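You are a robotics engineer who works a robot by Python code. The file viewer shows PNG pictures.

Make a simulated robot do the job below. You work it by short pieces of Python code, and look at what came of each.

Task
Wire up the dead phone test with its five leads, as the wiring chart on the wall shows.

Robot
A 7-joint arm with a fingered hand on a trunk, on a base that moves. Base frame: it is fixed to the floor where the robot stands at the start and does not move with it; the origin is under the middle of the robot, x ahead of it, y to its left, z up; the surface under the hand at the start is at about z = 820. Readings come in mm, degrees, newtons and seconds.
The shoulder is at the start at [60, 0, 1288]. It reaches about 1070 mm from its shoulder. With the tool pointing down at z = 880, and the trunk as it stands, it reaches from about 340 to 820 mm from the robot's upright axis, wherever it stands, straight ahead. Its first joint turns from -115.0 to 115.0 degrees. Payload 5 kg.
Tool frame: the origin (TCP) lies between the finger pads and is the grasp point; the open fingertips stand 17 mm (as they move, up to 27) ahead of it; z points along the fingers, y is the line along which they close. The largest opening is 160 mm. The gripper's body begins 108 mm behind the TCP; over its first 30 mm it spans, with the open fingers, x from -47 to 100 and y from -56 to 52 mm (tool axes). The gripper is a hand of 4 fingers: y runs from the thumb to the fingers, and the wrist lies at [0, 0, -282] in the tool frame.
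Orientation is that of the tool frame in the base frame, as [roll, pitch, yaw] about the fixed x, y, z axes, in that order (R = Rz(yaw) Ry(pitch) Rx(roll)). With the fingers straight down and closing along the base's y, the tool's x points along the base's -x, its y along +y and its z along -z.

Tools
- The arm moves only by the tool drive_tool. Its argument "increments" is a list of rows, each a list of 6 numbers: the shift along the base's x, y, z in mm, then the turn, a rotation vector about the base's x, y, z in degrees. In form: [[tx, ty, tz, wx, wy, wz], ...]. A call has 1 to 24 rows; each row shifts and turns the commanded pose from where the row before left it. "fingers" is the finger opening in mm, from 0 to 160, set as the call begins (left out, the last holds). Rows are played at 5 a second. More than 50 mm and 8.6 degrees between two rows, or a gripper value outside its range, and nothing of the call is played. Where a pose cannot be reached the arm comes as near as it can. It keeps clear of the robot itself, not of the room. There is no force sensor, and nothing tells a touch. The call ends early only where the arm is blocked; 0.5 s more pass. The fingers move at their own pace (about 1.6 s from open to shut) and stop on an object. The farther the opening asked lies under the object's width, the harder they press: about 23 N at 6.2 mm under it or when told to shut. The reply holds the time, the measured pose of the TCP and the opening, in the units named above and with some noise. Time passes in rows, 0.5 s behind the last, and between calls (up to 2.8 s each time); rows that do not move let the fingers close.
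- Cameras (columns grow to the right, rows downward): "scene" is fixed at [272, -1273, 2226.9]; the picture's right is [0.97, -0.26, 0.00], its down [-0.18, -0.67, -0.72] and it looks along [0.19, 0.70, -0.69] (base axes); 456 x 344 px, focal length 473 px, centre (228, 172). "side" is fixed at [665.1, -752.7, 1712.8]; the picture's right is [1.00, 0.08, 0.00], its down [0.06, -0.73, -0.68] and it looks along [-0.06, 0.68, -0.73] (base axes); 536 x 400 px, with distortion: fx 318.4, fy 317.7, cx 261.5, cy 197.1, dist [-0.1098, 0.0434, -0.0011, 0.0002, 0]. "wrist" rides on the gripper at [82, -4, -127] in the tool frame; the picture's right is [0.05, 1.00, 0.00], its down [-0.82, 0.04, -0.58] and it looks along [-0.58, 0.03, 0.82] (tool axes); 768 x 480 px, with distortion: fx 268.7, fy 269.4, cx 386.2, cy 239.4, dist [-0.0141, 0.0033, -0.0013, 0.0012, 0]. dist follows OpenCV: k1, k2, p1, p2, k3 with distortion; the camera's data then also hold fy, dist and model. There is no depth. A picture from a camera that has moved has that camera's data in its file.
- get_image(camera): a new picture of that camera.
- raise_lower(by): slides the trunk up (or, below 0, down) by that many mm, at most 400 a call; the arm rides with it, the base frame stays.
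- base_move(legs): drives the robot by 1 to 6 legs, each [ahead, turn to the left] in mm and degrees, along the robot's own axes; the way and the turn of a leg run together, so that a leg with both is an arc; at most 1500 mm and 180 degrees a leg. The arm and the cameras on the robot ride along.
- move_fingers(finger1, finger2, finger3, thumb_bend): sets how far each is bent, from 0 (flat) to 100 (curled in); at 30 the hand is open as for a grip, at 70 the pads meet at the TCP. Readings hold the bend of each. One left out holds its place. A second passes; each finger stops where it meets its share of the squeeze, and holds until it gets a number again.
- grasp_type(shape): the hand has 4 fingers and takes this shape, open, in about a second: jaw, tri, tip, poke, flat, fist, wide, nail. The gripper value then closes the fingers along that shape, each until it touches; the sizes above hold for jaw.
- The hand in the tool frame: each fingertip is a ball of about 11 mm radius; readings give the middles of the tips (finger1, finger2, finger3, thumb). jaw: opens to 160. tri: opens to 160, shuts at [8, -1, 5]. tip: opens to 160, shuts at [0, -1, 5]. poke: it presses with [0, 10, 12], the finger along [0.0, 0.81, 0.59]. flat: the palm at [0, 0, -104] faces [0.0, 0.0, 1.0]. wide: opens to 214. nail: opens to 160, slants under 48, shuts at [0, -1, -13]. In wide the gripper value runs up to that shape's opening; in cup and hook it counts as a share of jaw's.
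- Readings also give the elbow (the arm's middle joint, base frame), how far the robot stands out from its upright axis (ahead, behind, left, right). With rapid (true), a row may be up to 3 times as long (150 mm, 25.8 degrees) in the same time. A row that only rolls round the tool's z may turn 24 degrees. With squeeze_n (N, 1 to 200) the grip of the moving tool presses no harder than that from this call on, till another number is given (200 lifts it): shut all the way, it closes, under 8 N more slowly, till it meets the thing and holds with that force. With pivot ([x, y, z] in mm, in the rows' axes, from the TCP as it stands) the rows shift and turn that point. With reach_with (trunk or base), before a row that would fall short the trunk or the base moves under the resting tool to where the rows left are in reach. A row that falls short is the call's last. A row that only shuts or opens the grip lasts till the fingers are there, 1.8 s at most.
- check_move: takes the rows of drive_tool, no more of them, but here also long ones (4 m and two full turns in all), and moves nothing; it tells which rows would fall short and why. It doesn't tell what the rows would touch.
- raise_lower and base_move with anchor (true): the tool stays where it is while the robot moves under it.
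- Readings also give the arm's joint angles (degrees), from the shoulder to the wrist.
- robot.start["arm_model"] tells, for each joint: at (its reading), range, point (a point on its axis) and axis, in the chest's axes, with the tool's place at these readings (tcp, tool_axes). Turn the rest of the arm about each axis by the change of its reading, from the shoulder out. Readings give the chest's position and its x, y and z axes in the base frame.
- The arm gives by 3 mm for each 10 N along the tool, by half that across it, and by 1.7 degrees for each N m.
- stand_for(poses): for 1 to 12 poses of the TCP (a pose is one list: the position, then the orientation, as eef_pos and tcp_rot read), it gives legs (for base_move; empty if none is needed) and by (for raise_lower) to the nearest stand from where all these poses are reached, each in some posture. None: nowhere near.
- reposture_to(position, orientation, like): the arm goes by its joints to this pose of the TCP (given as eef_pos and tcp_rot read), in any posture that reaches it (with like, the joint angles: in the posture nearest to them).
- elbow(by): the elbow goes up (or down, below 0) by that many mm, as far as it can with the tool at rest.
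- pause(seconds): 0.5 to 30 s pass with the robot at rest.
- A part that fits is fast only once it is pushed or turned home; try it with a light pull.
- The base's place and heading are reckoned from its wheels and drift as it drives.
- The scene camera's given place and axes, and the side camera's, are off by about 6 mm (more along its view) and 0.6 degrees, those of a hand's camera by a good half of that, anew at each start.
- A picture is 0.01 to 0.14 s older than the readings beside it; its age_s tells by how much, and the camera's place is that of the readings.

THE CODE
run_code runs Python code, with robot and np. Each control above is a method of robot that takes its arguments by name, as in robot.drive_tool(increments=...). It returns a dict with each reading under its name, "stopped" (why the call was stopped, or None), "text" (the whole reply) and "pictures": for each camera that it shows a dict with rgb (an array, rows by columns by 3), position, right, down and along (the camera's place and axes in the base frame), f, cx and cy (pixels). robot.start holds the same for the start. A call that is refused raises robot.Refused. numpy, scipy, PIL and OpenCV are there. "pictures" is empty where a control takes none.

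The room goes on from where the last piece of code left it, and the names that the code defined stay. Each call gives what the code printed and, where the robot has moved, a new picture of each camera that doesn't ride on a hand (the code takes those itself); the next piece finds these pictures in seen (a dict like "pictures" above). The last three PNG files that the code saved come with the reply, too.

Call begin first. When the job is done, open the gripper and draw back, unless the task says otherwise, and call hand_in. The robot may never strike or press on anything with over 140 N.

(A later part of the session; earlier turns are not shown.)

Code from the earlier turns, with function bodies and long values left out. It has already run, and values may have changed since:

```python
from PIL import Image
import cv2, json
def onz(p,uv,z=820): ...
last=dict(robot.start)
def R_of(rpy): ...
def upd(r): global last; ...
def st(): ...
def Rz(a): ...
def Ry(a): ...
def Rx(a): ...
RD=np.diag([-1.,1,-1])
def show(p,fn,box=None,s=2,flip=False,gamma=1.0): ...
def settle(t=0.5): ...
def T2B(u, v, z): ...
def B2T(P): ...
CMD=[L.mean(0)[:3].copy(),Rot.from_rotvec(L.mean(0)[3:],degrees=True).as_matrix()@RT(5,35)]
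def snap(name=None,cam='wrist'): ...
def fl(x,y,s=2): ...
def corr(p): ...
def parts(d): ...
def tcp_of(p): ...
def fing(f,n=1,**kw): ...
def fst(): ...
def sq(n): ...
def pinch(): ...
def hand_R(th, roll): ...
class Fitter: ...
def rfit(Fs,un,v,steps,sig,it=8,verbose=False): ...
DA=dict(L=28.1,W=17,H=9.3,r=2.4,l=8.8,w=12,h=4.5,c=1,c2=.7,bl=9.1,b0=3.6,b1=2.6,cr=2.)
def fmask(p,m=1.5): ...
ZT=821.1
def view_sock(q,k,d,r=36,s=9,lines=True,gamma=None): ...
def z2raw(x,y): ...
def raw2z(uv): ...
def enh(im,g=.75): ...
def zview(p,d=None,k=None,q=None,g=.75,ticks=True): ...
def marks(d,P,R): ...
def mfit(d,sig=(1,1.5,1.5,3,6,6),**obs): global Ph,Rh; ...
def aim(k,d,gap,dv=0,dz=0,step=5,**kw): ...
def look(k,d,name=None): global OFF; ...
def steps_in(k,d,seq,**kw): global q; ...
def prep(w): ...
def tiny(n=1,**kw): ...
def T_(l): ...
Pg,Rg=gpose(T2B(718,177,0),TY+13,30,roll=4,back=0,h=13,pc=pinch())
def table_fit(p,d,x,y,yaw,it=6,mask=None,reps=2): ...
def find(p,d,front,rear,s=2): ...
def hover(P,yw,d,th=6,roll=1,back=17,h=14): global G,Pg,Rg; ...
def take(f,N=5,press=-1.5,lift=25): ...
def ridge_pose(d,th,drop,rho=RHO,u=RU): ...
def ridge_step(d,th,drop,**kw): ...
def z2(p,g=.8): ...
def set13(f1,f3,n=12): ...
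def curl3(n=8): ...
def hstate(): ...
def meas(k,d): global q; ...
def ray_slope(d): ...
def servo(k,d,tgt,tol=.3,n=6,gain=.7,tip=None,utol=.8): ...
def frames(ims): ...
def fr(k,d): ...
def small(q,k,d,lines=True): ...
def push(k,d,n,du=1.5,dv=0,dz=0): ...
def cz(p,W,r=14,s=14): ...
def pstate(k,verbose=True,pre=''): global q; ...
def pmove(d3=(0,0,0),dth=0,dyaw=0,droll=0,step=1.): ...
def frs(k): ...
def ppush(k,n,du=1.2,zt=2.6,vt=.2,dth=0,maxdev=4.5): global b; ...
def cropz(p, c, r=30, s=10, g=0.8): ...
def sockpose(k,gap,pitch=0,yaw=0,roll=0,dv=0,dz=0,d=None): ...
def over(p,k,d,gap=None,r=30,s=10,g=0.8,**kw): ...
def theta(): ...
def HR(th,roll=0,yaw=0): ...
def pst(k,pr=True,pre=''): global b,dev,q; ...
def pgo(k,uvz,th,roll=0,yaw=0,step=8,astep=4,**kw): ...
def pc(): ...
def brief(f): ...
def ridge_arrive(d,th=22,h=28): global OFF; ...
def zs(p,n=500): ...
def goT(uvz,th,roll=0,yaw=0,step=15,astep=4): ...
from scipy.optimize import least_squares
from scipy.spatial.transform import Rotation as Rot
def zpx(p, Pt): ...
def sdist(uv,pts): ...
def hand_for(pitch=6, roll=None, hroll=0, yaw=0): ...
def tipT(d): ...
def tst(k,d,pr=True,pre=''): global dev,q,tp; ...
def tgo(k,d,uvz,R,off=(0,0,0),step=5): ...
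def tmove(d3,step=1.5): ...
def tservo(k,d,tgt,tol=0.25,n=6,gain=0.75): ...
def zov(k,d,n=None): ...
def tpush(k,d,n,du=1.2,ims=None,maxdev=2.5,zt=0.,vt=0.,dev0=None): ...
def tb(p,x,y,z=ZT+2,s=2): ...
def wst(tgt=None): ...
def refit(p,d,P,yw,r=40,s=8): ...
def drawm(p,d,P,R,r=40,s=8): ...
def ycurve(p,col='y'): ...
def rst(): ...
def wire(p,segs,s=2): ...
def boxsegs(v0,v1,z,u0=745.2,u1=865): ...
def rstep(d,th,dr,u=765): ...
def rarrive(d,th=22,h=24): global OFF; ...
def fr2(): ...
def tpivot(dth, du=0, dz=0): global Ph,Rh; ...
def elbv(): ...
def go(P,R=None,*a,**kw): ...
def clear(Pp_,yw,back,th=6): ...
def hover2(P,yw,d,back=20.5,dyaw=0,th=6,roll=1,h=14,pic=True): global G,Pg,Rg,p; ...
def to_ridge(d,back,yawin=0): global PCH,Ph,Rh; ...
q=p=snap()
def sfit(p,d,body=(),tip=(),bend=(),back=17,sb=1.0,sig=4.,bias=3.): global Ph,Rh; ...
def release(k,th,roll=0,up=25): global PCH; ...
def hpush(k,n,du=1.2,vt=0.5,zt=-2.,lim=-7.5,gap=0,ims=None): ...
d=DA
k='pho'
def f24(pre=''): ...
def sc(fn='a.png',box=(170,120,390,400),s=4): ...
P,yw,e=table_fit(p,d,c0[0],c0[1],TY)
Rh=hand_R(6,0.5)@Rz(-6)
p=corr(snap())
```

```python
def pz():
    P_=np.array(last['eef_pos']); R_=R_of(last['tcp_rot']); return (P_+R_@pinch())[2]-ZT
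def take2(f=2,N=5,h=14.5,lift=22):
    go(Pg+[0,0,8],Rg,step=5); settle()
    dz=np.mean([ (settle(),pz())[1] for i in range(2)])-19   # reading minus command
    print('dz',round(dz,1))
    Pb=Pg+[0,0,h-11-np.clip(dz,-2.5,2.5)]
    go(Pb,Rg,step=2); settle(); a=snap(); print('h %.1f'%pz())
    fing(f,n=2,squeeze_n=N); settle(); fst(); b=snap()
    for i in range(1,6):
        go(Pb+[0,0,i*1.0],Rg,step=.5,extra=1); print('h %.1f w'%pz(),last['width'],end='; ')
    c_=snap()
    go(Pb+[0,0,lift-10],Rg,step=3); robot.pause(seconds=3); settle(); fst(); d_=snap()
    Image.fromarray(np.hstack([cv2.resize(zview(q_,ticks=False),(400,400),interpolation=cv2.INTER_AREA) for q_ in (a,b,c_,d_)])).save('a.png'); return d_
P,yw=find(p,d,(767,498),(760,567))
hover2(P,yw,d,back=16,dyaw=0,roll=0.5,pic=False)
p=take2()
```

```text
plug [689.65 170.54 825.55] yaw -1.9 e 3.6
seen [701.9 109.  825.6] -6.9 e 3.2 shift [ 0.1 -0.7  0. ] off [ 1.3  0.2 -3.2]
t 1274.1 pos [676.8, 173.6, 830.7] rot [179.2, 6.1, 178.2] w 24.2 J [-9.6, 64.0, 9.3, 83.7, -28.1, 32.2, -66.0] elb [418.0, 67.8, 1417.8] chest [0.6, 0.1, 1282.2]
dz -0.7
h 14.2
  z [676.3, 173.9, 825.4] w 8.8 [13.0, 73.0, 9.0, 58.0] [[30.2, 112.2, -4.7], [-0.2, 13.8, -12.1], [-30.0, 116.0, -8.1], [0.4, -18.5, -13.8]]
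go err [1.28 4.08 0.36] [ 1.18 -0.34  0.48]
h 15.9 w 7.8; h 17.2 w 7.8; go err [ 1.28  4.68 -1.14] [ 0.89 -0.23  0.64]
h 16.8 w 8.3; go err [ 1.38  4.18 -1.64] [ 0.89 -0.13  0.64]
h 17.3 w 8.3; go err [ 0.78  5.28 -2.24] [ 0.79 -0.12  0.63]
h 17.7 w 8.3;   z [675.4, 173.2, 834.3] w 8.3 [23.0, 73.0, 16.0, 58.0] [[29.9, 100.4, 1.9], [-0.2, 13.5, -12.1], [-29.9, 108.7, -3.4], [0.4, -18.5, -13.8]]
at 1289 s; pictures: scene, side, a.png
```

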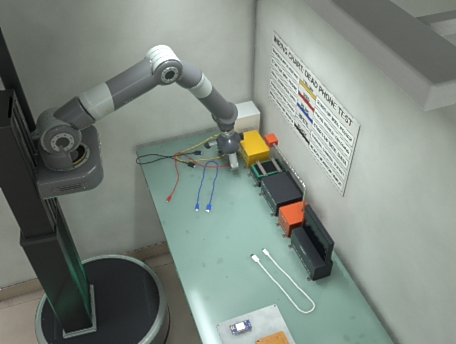

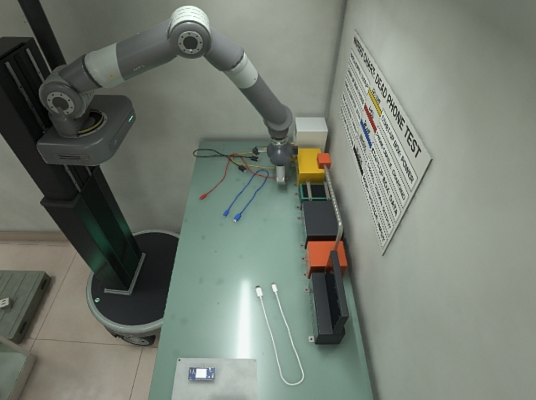

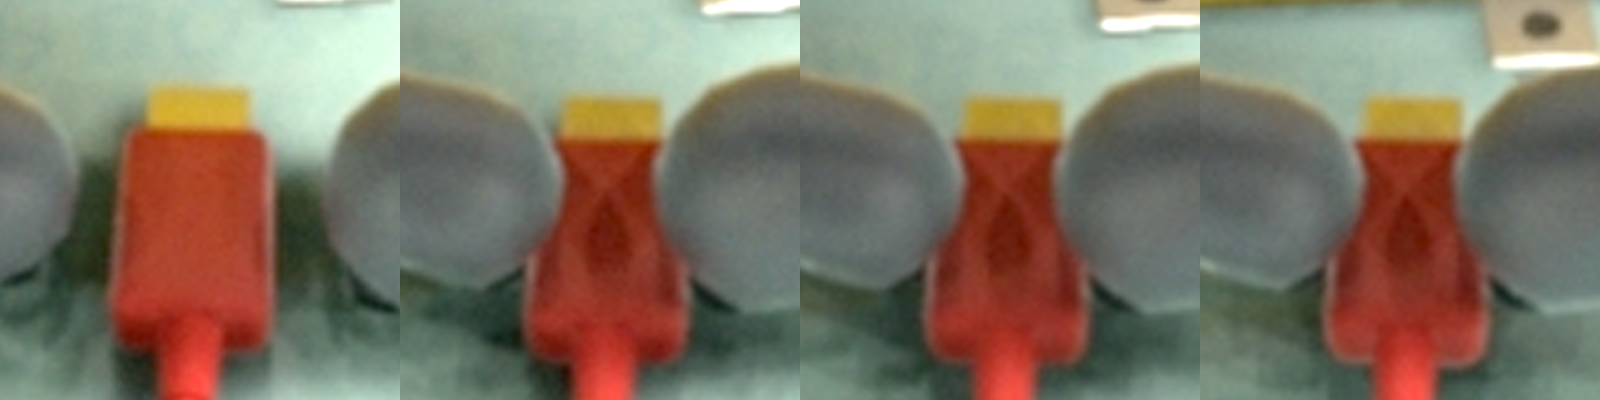

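```python
PCH=pinch(); Rh=hand_R(6,0.5); Ph=pinch()+Rh@np.array([16,0,-10.5])
goT((680,100,880),6,roll=2,yaw=-12,step=12)
goT((620,10,885),6,roll=2,yaw=-60,step=15,astep=5)
goT((535,-55,880),6,roll=2,yaw=-115,step=15,astep=5); settle(); fst(); st()
p=corr(snap()); show(p,'w.png',None,2,True); sc(box=(170,110,340,260),s=5)
```

```text
go err [ 2.42  2.96 -2.99] [0.49 0.04 0.86]
  z [540.7, -9.1, 864.1] w 7.5 [23.0, 73.0, 22.0, 58.0] [[29.9, 100.4, 1.9], [0.1, 13.3, -11.9], [-31.0, 100.2, 2.4], [-0.6, -18.7, -13.0]]
t 1295.5 pos [540.7, -9.1, 864.1] rot [177.7, 5.9, 69.9] w 7.5 J [-16.8, 50.9, -16.4, 112.2, 13.6, 22.8, 2.1] elb [375.5, 82.5, 1497.2] chest [1.0, 0.6, 1283.6]
at 1295 s; pictures: scene, side, w.png, a.png
```

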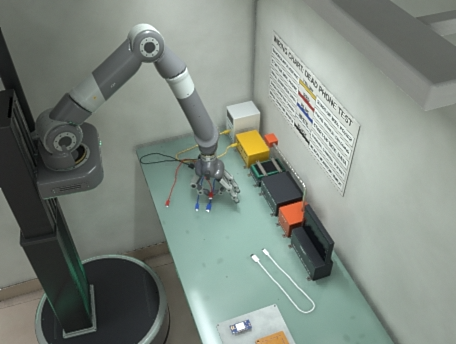

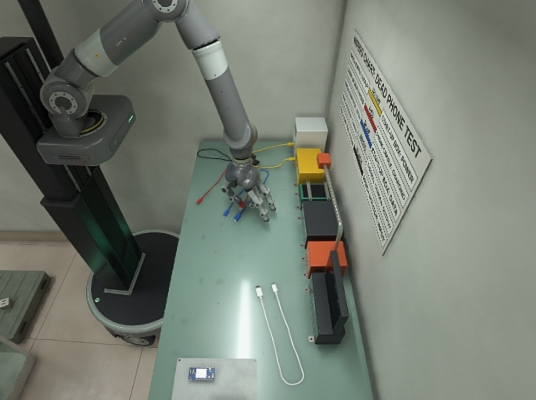

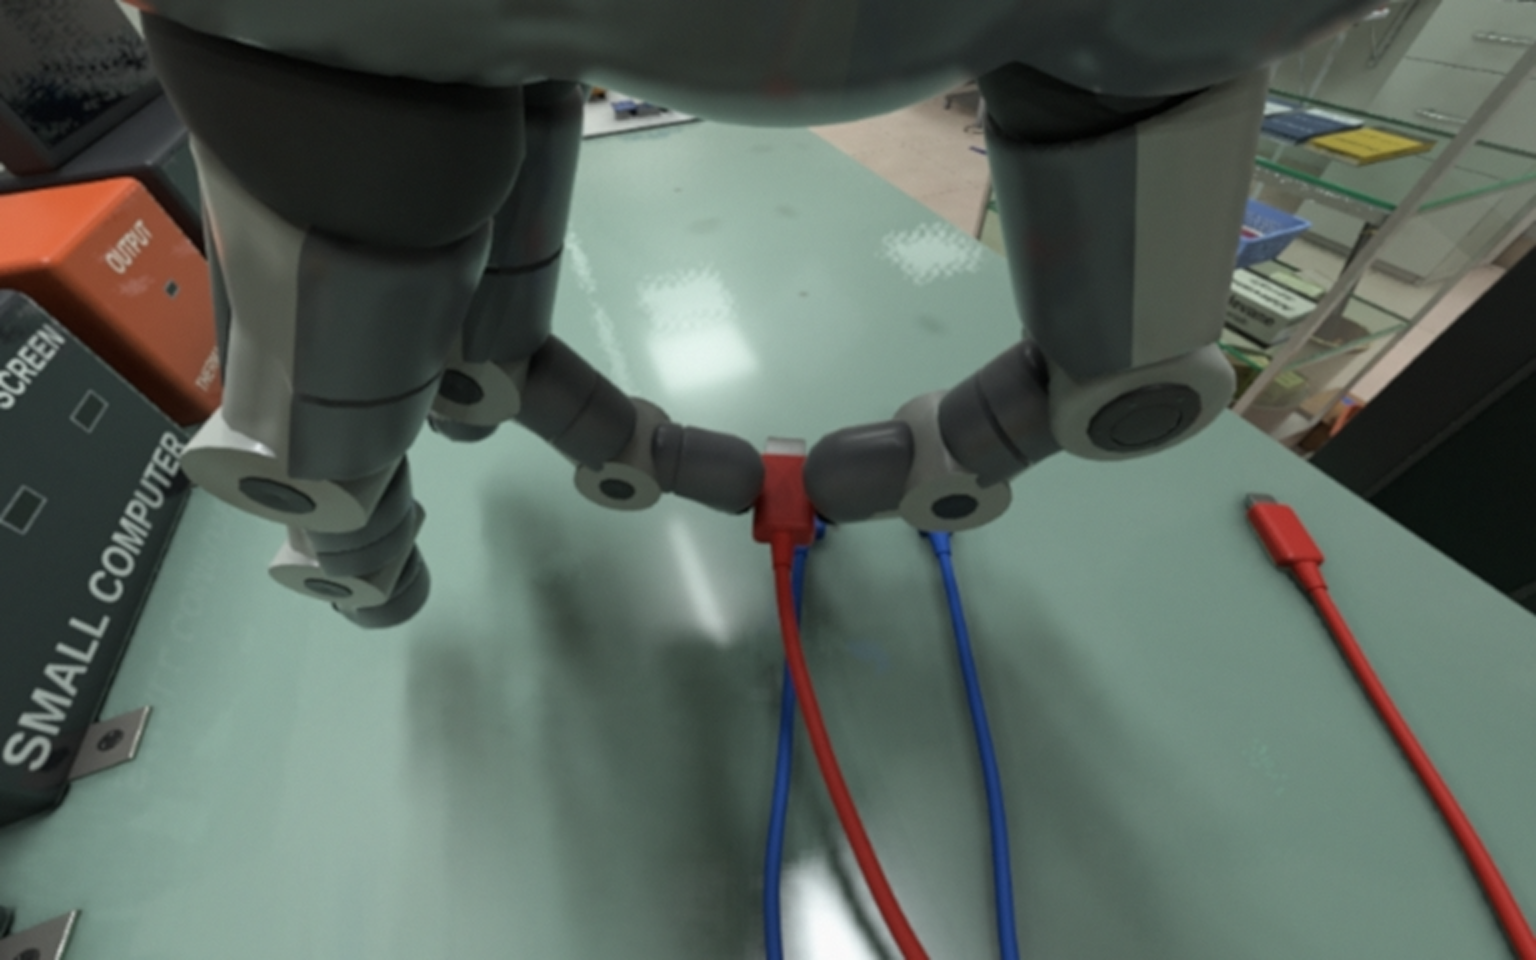

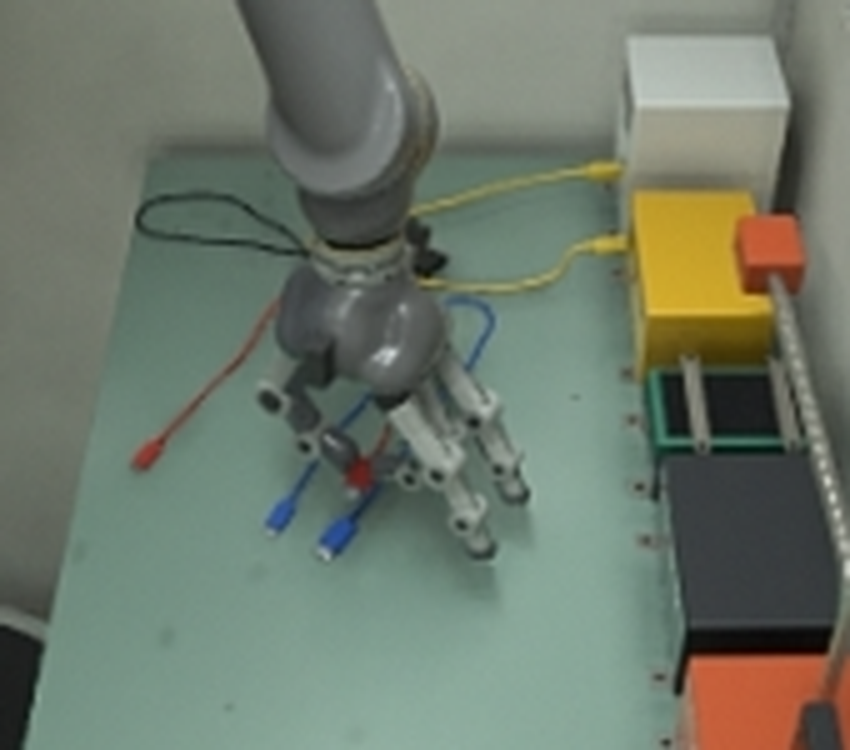

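```python
hd=Rz(-110)
go(CMD[0]+hd[:,0]*55+hd[:,1]*30+[0,0,-5],CMD[1],step=10); settle(); fst()
p=corr(snap()); show(p,'w.png',None,2,True)
```

```text
z [550.1, -71.2, 859.3] w 7.4 [23.0, 73.0, 23.0, 58.0] [[29.9, 100.4, 1.9], [0.0, 14.1, -11.3], [-29.7, 98.8, 2.2], [-0.6, -18.7, -13.0]]
at 1298 s; pictures: scene, side, w.png
```

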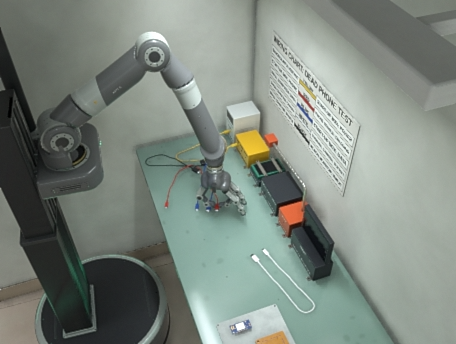

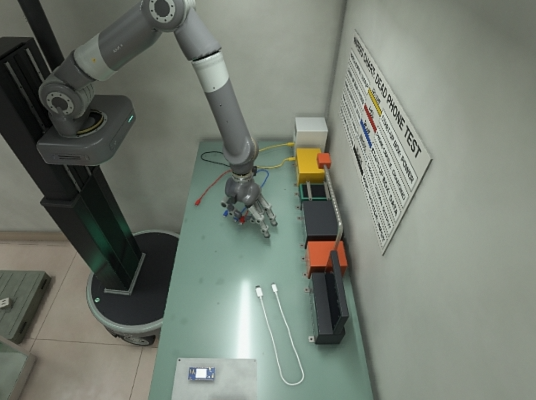

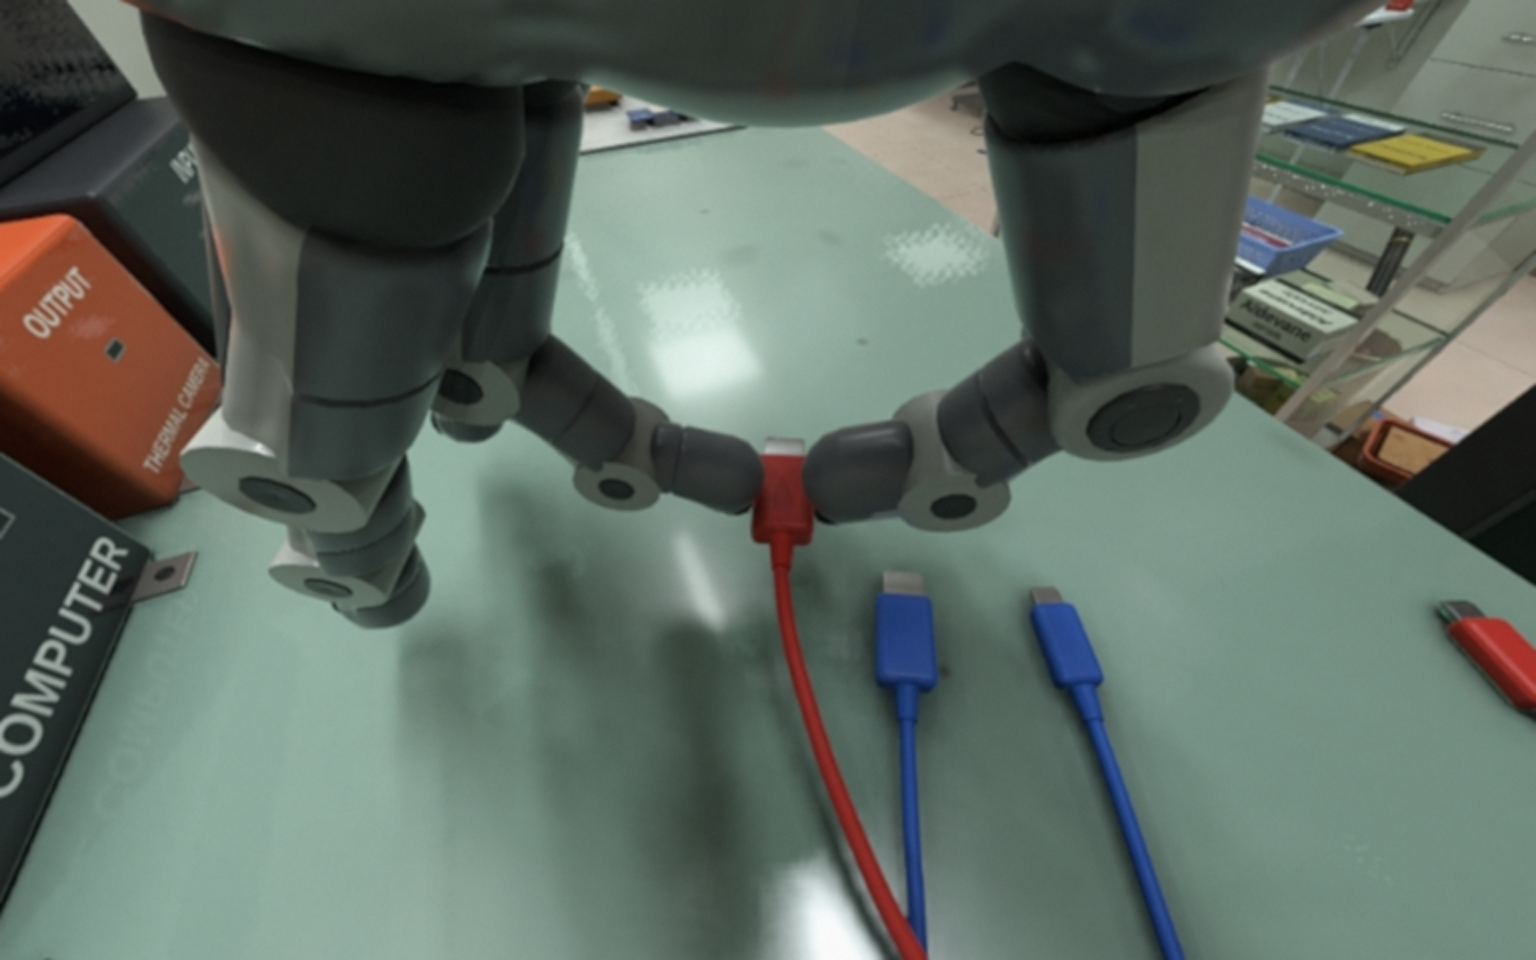

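```python
PB,ywB=find(p,DA,(903,594),(906,680)); off=tcp_of(p)[0]-CMD[0]; print(off)
a=drawm(p,DA,PB,Rz(ywB),r=40,s=5)
def stack_pose(PB,ywB,dB,d,h,ds=0,dl=0,dyaw=0):
    Rw=Rz(ywB+dyaw); R=Rw@Rh.T
    Pw=np.array([PB[0],PB[1],ZT+dB['H']+d['H']/2+h])+Rz(ywB)@np.array([ds,dl,0])
    return Pw-R@Ph,R
Rh=hand_R(6,1); Ph=pinch()+Rh@np.array([16,0,-10.5]); b_=cv2.resize(zview(p,d),(400,400),interpolation=cv2.INTER_AREA)
Ps,Rs=stack_pose(PB,ywB,DA,d,14,ds=-1); go(Ps-[off[0],off[1],0],Rs,step=10); settle(); p=corr(snap()); print('err',tcp_of(p)[0]-Ps); fst()
Image.fromarray(np.hstack([a,b_])).save('a.png'); Image.fromarray(drawm(p,DA,PB,Rz(ywB),r=45,s=8)).save('b.png')
```

```text
plug [515.86 -51.67 825.55] yaw -114.5 e 3.5
[ 1.23 -1.85 -2.06]
err [ 0.91  0.88 -1.26]
  z [524.2, -34.9, 845.8] w 7.4 [23.0, 73.0, 23.0, 58.0] [[29.9, 100.4, 1.9], [0.0, 14.1, -11.3], [-29.7, 98.8, 2.2], [-0.6, -18.7, -13.0]]
at 1300 s; pictures: scene, side, a.png, b.png
```

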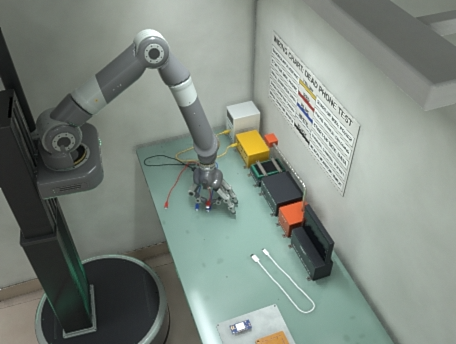

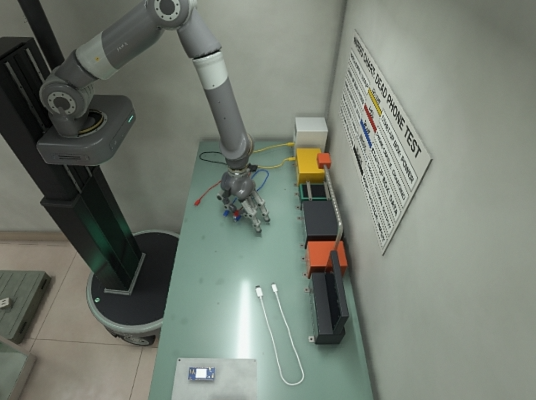

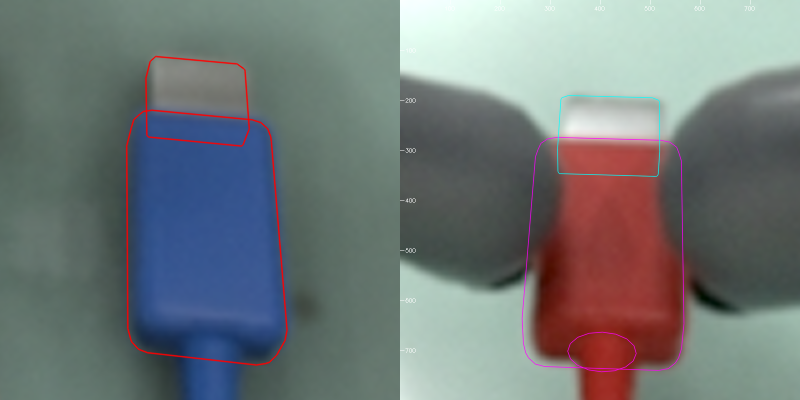

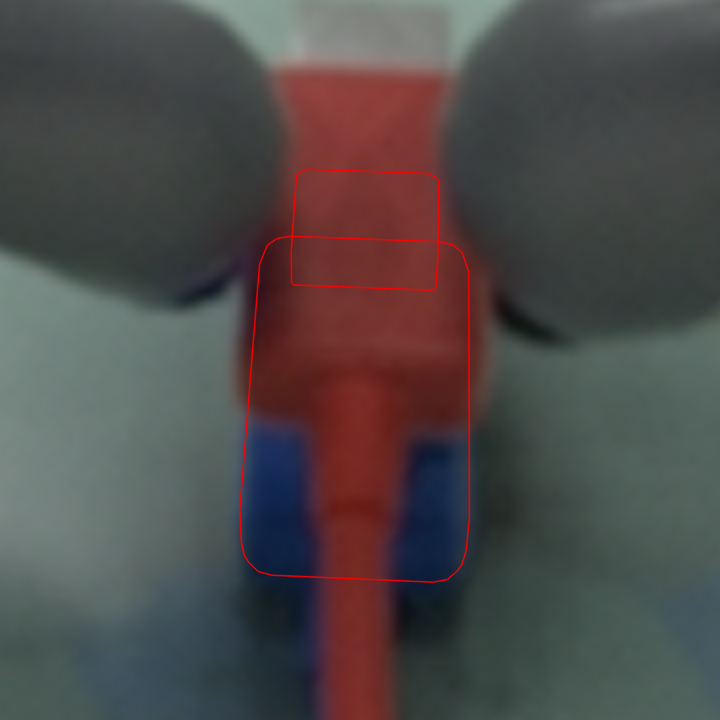

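```python
e0=tcp_of(p)[0]-CMD[0]
Rh_=hand_R(5,2.5); Rw=Rz(ywB); Rs=Rw@Rh_.T
Pw=np.array([PB[0],PB[1],ZT+9.3+4.65])+Rw@np.array([-1.5,0.3,0])
ims=[]
for h in (5,2,0):
    go(Pw+[0,0,h]-Rs@Ph-e0,Rs,step=3); settle(); p=corr(snap()); Pt,Rt=tcp_of(p)
    print(h,(Rw.T@(Pt+Rt@Ph-Pw)).round(1),last['width']); ims.append(cv2.resize(zview(p,ticks=False),(400,400),interpolation=cv2.INTER_AREA))
fing(24,n=5); settle(); fst(); ims.append(cv2.resize(zview(snap(),ticks=False),(400,400),interpolation=cv2.INTER_AREA))
Image.fromarray(np.hstack(ims)).save('a.png'); show(corr(snap()),'w.png',None,1.2,True)
```

```text
go err [ 2.34  1.9  -2.82] [-0.03 -0.3   0.41]
5 [-1.5 -0.7  3.6] 7.4
2 [ 0.8 -1.   0.3] 7.4
0 [-0.1 -1.5  0.8] 8.3
  z [522.1, -35.2, 832.9] w 23.9 [2.0, 69.0, 2.0, 54.0] [[30.2, 122.7, -13.2], [0.3, 23.9, -11.2], [-29.4, 123.8, -14.6], [-0.1, -25.3, -13.6]]
at 1306 s; pictures: scene, side, a.png, w.png
```

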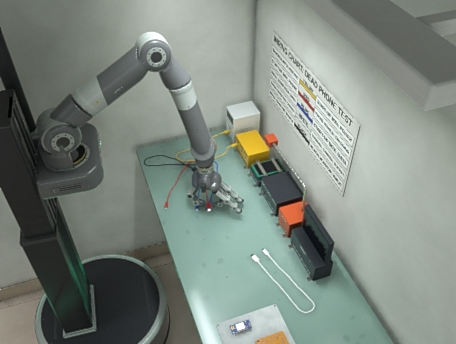

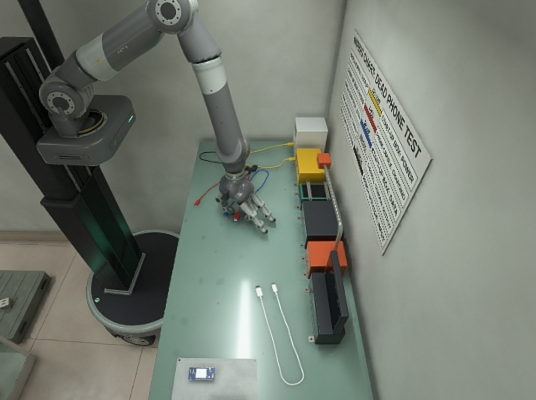

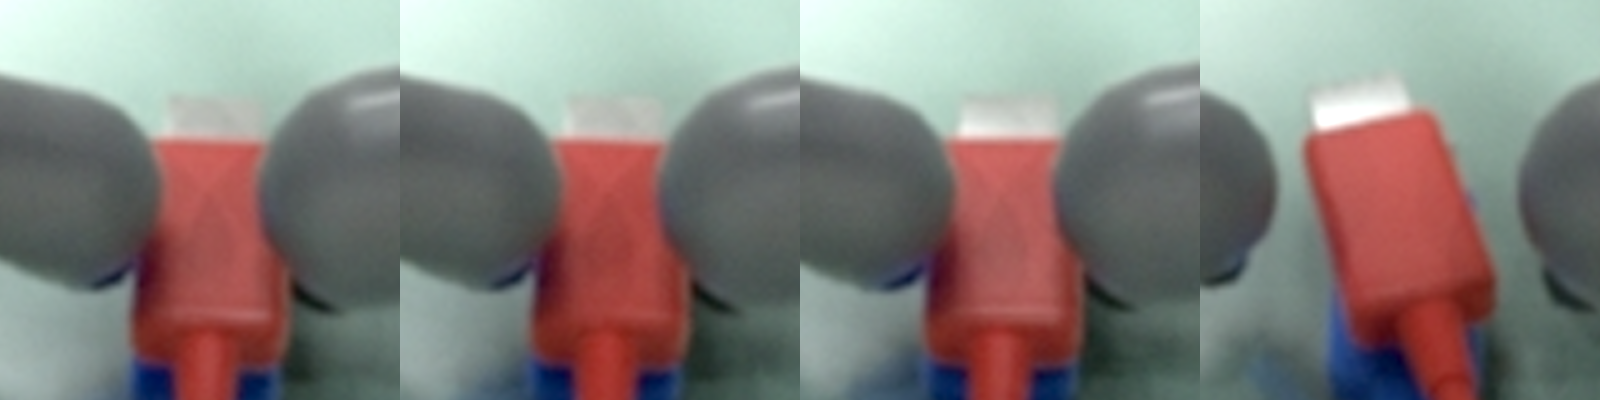

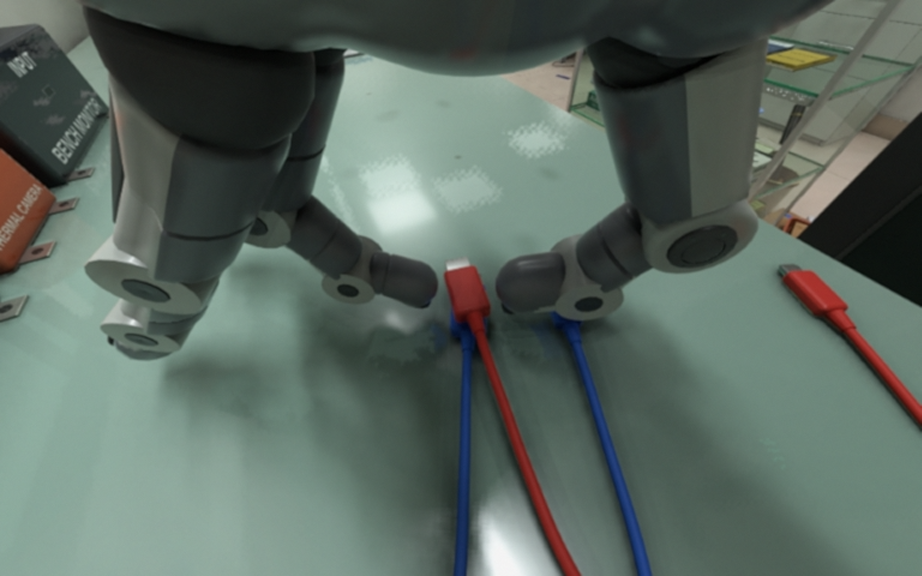

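```python
def stack_fit(p,d,x,y,yaw,zb,it=6,reps=2):
    def un(v,j): return d,np.array([x+v[0],y+v[1],ZT+zb+d['H']/2-.2]),Rz(yaw+v[2])
    v=np.zeros(3);mask=fmask(p,3)
    for rep in range(reps):
        F=Fitter(p,*un(v,0),mask=mask,ss=2,mg=7 if rep<reps-1 else 5,blur=1.6 if rep<reps-1 else .8)
        v,sd,e=rfit([F],un,v,[.4,.4,1.],[4,4,8],it=it)
    _,P,R=un(v,0);return P,yaw+v[2],e
def find2(p,d,front,rear,zb,s=2):
    a=onz(p,fl(*front,s),ZT+zb+d['H']);b=onz(p,fl(*rear,s),ZT+zb+d['H']);yw=np.degrees(np.arctan2(*(a-b)[1::-1]))
    c=(a+b)/2+Rz(yw)[:,0]*d['L']/2; print('click',c.round(1),round(yw,1),'len',np.linalg.norm(a-b).round(1))
    P,yw,e=stack_fit(p,d,c[0],c[1],yw,zb);print('plug',P,'yaw',round(yw,1),'e',round(e,1));return P,yw
def jawpose(n=63,f1=0):
    sq(200); upd(robot.grasp_type(shape='tip')); fing(30,n=1)
    for i in range(6):
        upd(robot.move_fingers(finger1=f1,finger2=n,finger3=100,thumb_bend=n))
        if last['bend'][2]>=98: break
    fst()
p=corr(snap()); P,yw=find2(p,d,(462,266),(473,309),9.3,s=1.2)
go(CMD[0]+[0,0,45],CMD[1],step=8); jawpose(63)
def jpose(P,yw,back,h,th=20,roll=3):
    R=Rz(yw)@Rx(roll)@Ry(-th)@RD
    return P-Rz(yw)[:,0]*back+[0,0,h]-R@pc(),R
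Pg,Rg=jpose(P,yw,20.5,18); go(Pg,Rg,step=10); settle(); p=corr(snap())
P,yw,e=stack_fit(p,d,P[0],P[1],yw,9.3); print(P,yw,e,'off',tcp_of(p)[0]-CMD[0]); st()
Image.fromarray(drawm(p,d,P,Rz(yw),r=40,s=7)).save('b.png'); show(p,'w.png',None,1.2,True)
```

```text
click [517.4 -54.2 839.7] -101.5 len 26.6
plug [518.98 -54.34 834.85] yaw -98.0 e 5.3
go err [ 2.34  1.6  -3.42] [-0.03 -0.3   0.41]
  z [524.6, -34.9, 876.5] w 142.5 [0.0, 63.0, 100.0, 63.0] [[30.4, 126.1, -15.8], [-0.3, 25.2, 5.6], [-29.2, -25.4, -51.6], [0.0, -26.9, 4.4]]
[519.1  -52.63 834.85] -98.01853052537604 7.220006579013262 off [ 1.21 -0.34 -2.57]
t 1321.0 pos [523.3, -32.0, 855.0] rot [176.9, 20.0, 81.2] w 142.4 J [-33.0, 57.2, -28.0, 113.3, 6.2, 21.8, 7.1] elb [359.7, 173.3, 1462.6] chest [1.0, 0.6, 1283.6]
at 1321 s; pictures: scene, side, b.png, w.png
```

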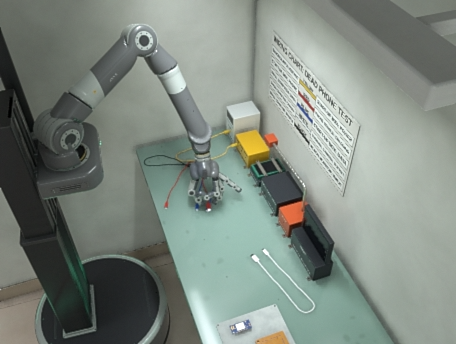

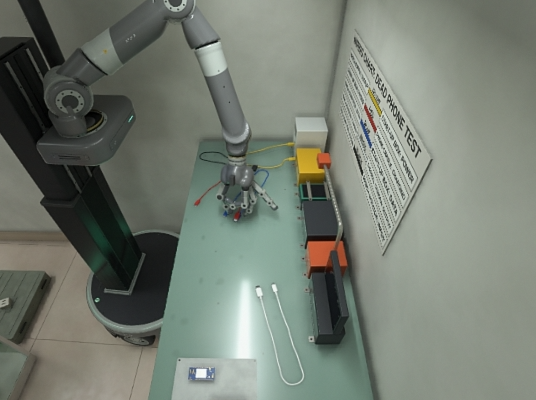

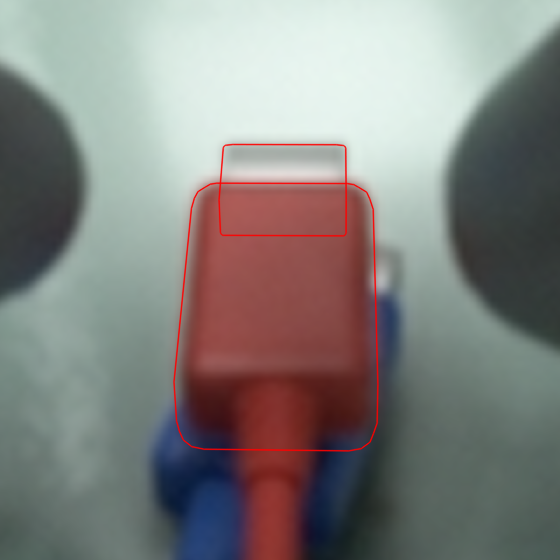

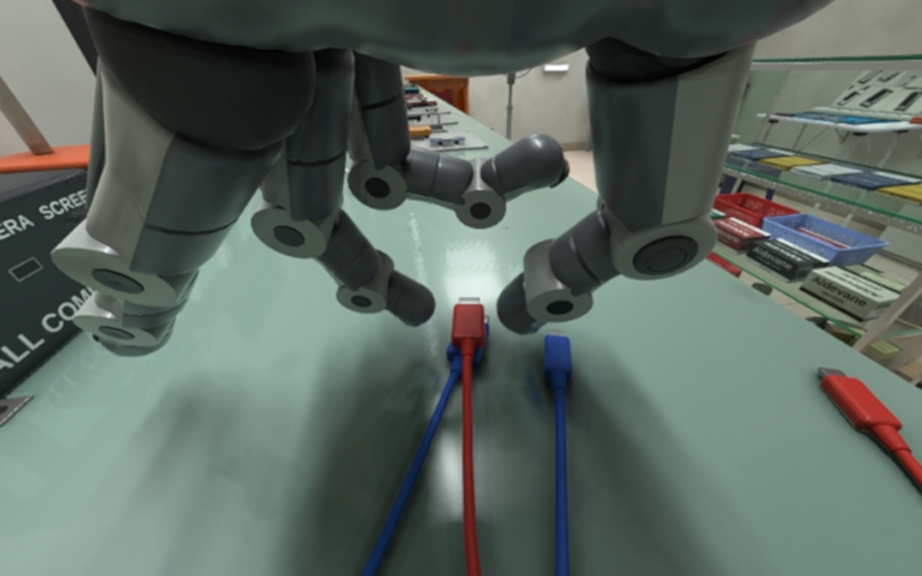

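```python
def z4(p=None,d=None): return cv2.resize(zview(snap() if p is None else p,d,ticks=False),(400,400),interpolation=cv2.INTER_AREA)
off=tcp_of(p)[0]-CMD[0]; ims=[]
for h in (7,3,1):
    Pg,Rg=jpose(P,yw,20.5,h); go(Pg-off,Rg,step=4); settle(); p=corr(snap()); Pt,Rt=tcp_of(p)
    print(h,(Rz(yw).T@(Pt+Rt@pc()-P)).round(1))
ims.append(z4(p))
for n in (65,66,68):
    upd(robot.move_fingers(finger2=n,thumb_bend=n)); f24(n); ims.append(z4())
Image.fromarray(np.hstack(ims)).save('a.png')
```

```text
7 [-20.5  -0.1   8.9]
go err [ 1.37  1.4  -3.55] [-0.03 -0.    0.41]
3 [-19.1   1.3   4. ]
1 [-21.3   1.3   3.4]
65 1325.8 [0.0, 65.0, 100.0, 61.0] [ 0.6 20.2  5.8] [  0.5 -29.3   3.3] gap 25.6
66 1327.1 [0.0, 69.0, 100.0, 61.0] [ 0.8 12.9  4.9] [  0.4 -26.2   0.8] gap 15.3
68 1329.2 [0.0, 65.0, 100.0, 69.0] [ 0.2 18.9  8.3] [  0.5 -18.8   6.2] gap 13.8
at 1330 s; pictures: scene, side, a.png
```

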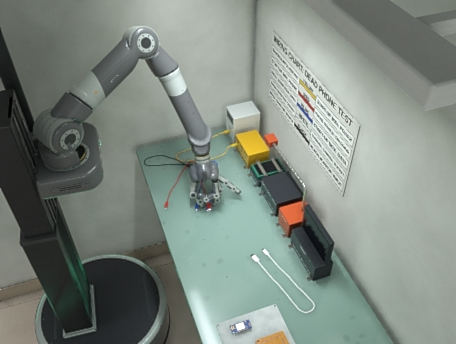

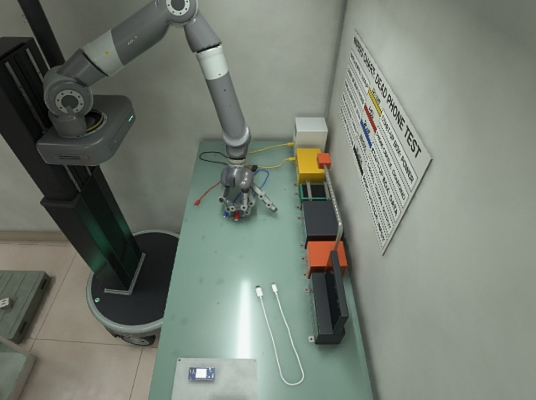

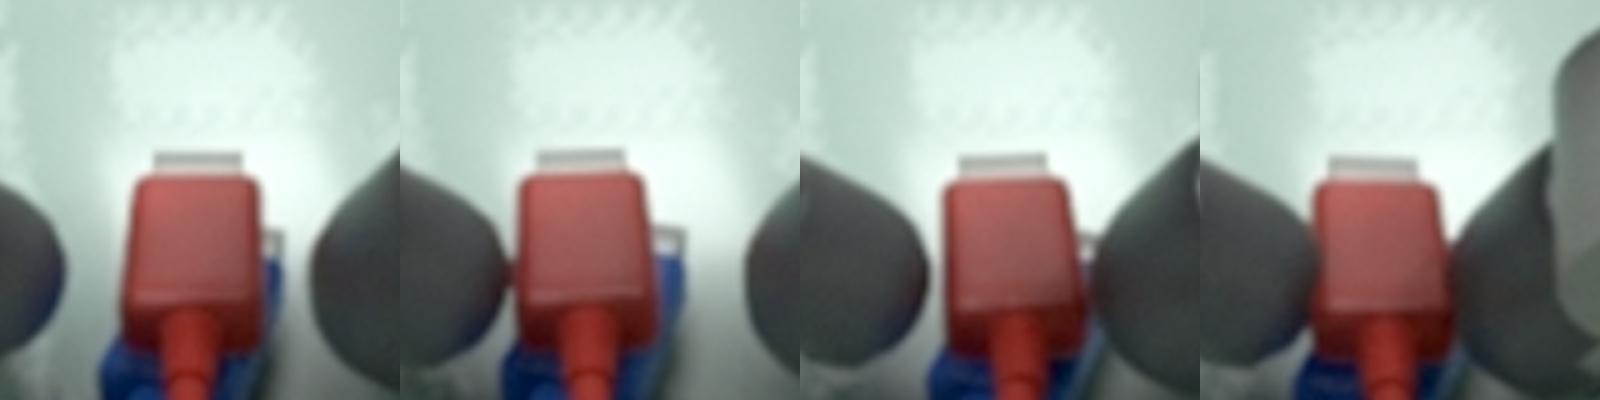

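```python
ims=[]
go(CMD[0]+[0,0,5],CMD[1],step=2.5); settle(); f24(); ims.append(z4())
go(CMD[0]+[0,0,7],CMD[1],step=3); settle(); f24(); ims.append(z4())
upd(robot.pause(seconds=4)); f24(); p=snap(); ims.append(z4(p))
Image.fromarray(np.hstack(ims)).save('a.png')
PCH=pc(); Rh=hand_R(20,3); Ph=pc()+Rh@np.array([20.5,0,-2.])
Image.fromarray(np.hstack([zview(p),zview(p,d)])).save('b.png')
```

```text
1330.9 [0.0, 68.0, 100.0, 68.0] [-0.4 14.4  7.1] [ -0.4 -20.8   7.2] gap 11.2
 1332.2 [0.0, 68.0, 100.0, 68.0] [-0.4 14.4  7.1] [  0.  -20.4   7.2] gap 10.8
 1336.2 [0.0, 68.0, 100.0, 68.0] [-0.4 14.4  7.1] [  0.  -20.4   7.2] gap 10.8
at 1336 s; pictures: scene, side, a.png, b.png
```

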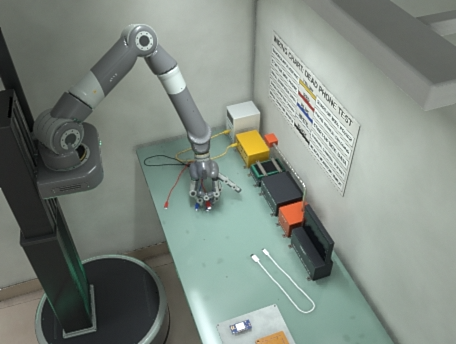

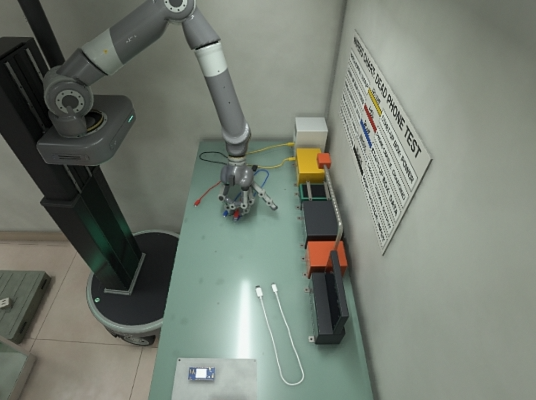

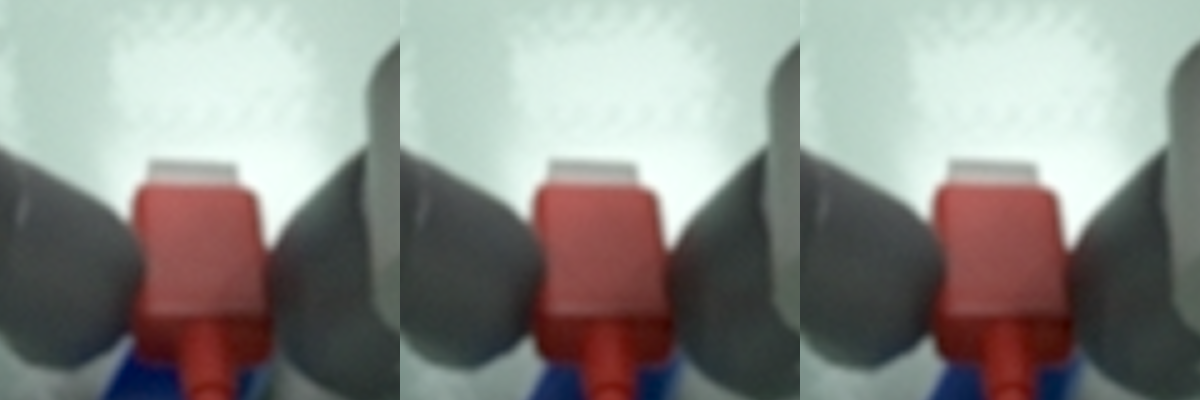

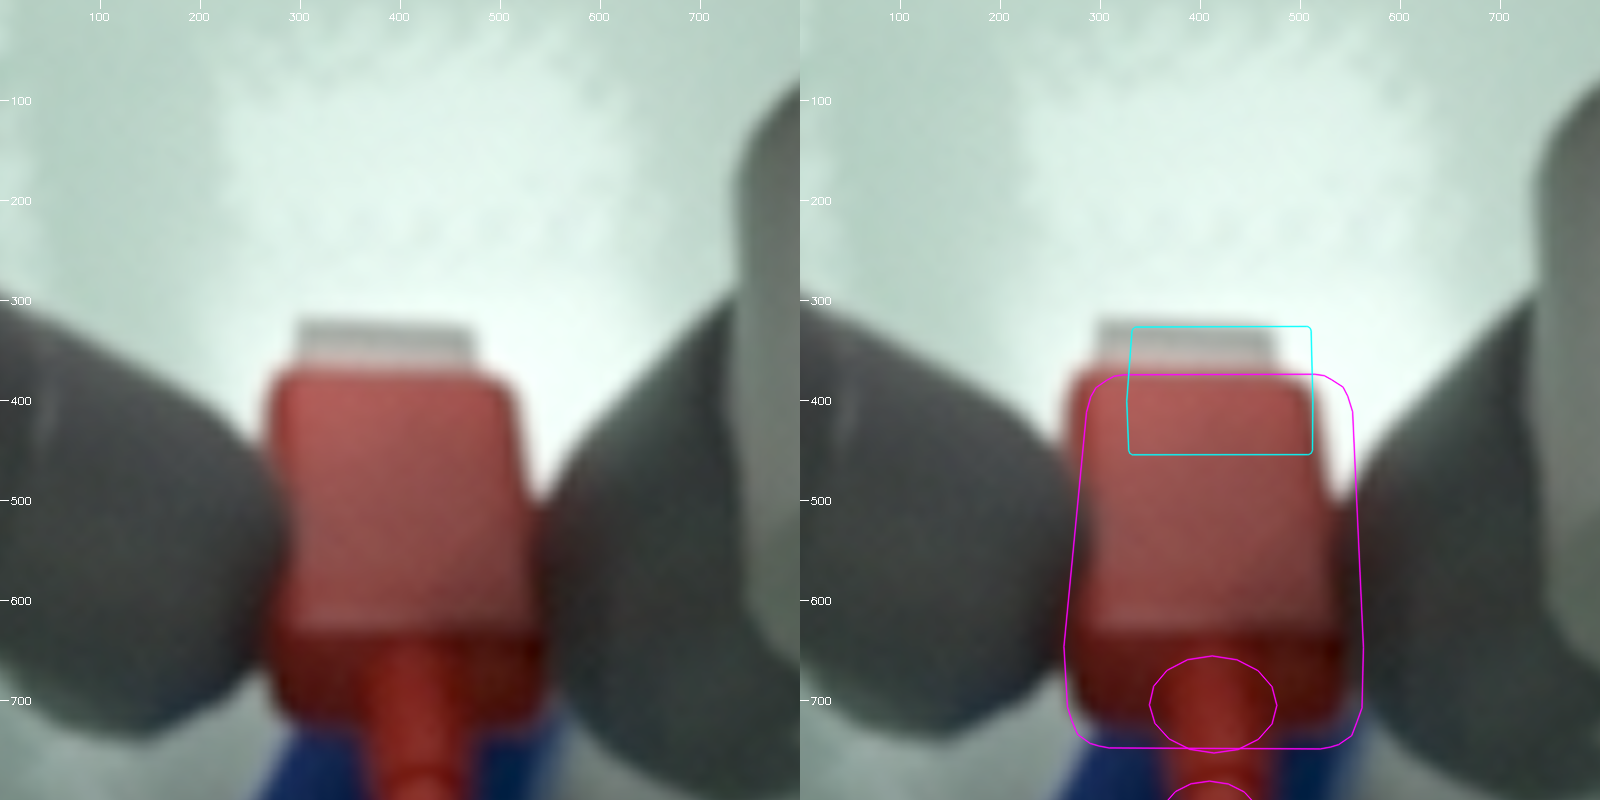

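```python
def sfit2(p,d,body=(),tip=(),back=20.5,sb=0.8,drop=2.5,sdp=1.5,sig=3.,dims=(0.5,0.5,0.6),sp=4,upd_d=False):
    global Ph,Rh
    R0=Rh.copy(); P0=Ph.copy(); pc_=pc()
    def pose(x): return P0+R0@x[:3], R0@Rot.from_rotvec(np.radians(x[3:6])).as_matrix()
    def dd(x): e=dict(d); e['W']+=x[6]; e['H']+=x[7]; e['L']+=x[8]; return e
    def fun(x):
        P,R=pose(x); r=[]; B,Tp,_=parts(dd(x))
        for pts,M in ((body,B),(tip,Tp)):
            if len(pts): r+=list(sdist(zpx(p,M@R.T+P),pts)/sig)
        rel=R.T@(P-pc_)
        r+=[(rel[0]-back)/sb,(rel[2]+drop)/sdp,x[1]/4]+list(x[3:6]/np.array([6,sp,6]))+list(x[6:]/np.array(dims))
        return np.array(r)
    s=least_squares(fun,np.zeros(9),diff_step=None,x_scale=1.); Ph,Rh=pose(s.x)
    sd=np.sqrt(np.diag(np.linalg.inv(s.jac.T@s.jac)))
    print('res',(s.fun[:-9]*sig).round(0),'sd',sd.round(2),'dims',{k_:round(dd(s.x)[k_],2) for k_ in 'WHL'}); hstate()
    if upd_d: d.update({k_:round(dd(s.x)[k_],2) for k_ in 'WHL'})
DA.update(W=16.2,H=8.4,L=27.8,r=2.2)
sfit2(p,d,body=[(330,366),(400,369),(470,374),(277,377),(505,384),(266,420),(518,420),(528,480),(268,690),(283,720),(330,727),(500,730),(543,700)],tip=[(330,319),(400,322),(450,325),(297,345),(476,352)],upd_d=True)
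Image.fromarray(zview(p,d)[200:,100:700]).save('b.png')
```

```text
res [ 2.  1. -1.  0. -1. -0. -1.  0. -1.  2.  0. -2.  0.  0.  0. -1. -2. -2.] sd [0.71 0.09 0.49 1.03 0.83 0.36 0.17 0.27 0.51] dims {'W': np.float64(16.08), 'H': np.float64(8.6), 'L': np.float64(27.83)}
shoulder rel pinch [20.9   0.49 -1.41] hand tilt,roll,yaw rel plug [21.25 -2.13 -3.84]
at 1336 s; pictures: b.png
```

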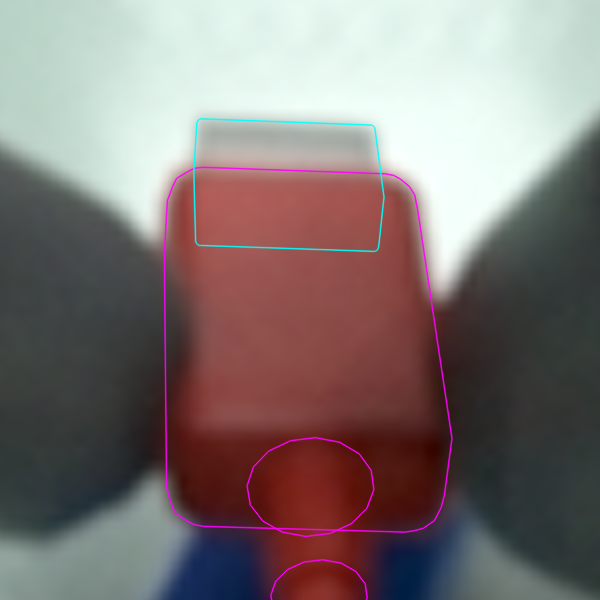

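```python
PCH=pc()
goT((525,-70,885),20,roll=0,yaw=-100,step=10)
goT((600,30,895),20,roll=0,yaw=-50,step=15,astep=5)
goT((665,140,885),20,roll=-1,yaw=-4,step=15,astep=5); settle(); f24(); st()
RI=hand_for(pitch=1,roll=0)
tgo(k,d,[-25,0,1],RI,step=8); tst(k,d)
Image.fromarray(zov(k,d)).save('b.png'); show(q,'w.png',None,1.2,True); sc(box=(170,110,340,260),s=4)
```

```text
1342.8 [0.0, 68.0, 100.0, 68.0] [-0.4 14.4  7.1] [  0.  -20.4   7.2] gap 10.8
t 1342.8 pos [650.5, 200.5, 890.1] rot [-179.2, 20.2, -178.5] w 136.5 J [-27.0, 51.7, -5.9, 103.1, -30.9, 9.0, -41.6] elb [354.5, 145.5, 1495.2] chest [1.0, 0.7, 1283.6]
 tip [-24.45   1.8   -0.35] dev [ 0.55  1.8  -1.35] rpy [-0.  -1.   0.5] f3 36.2 n 17 [0.2, 15.1, 6.1] [0.0, -20.4, 7.2]
at 1345 s; pictures: scene, side, b.png, w.png, a.png
```

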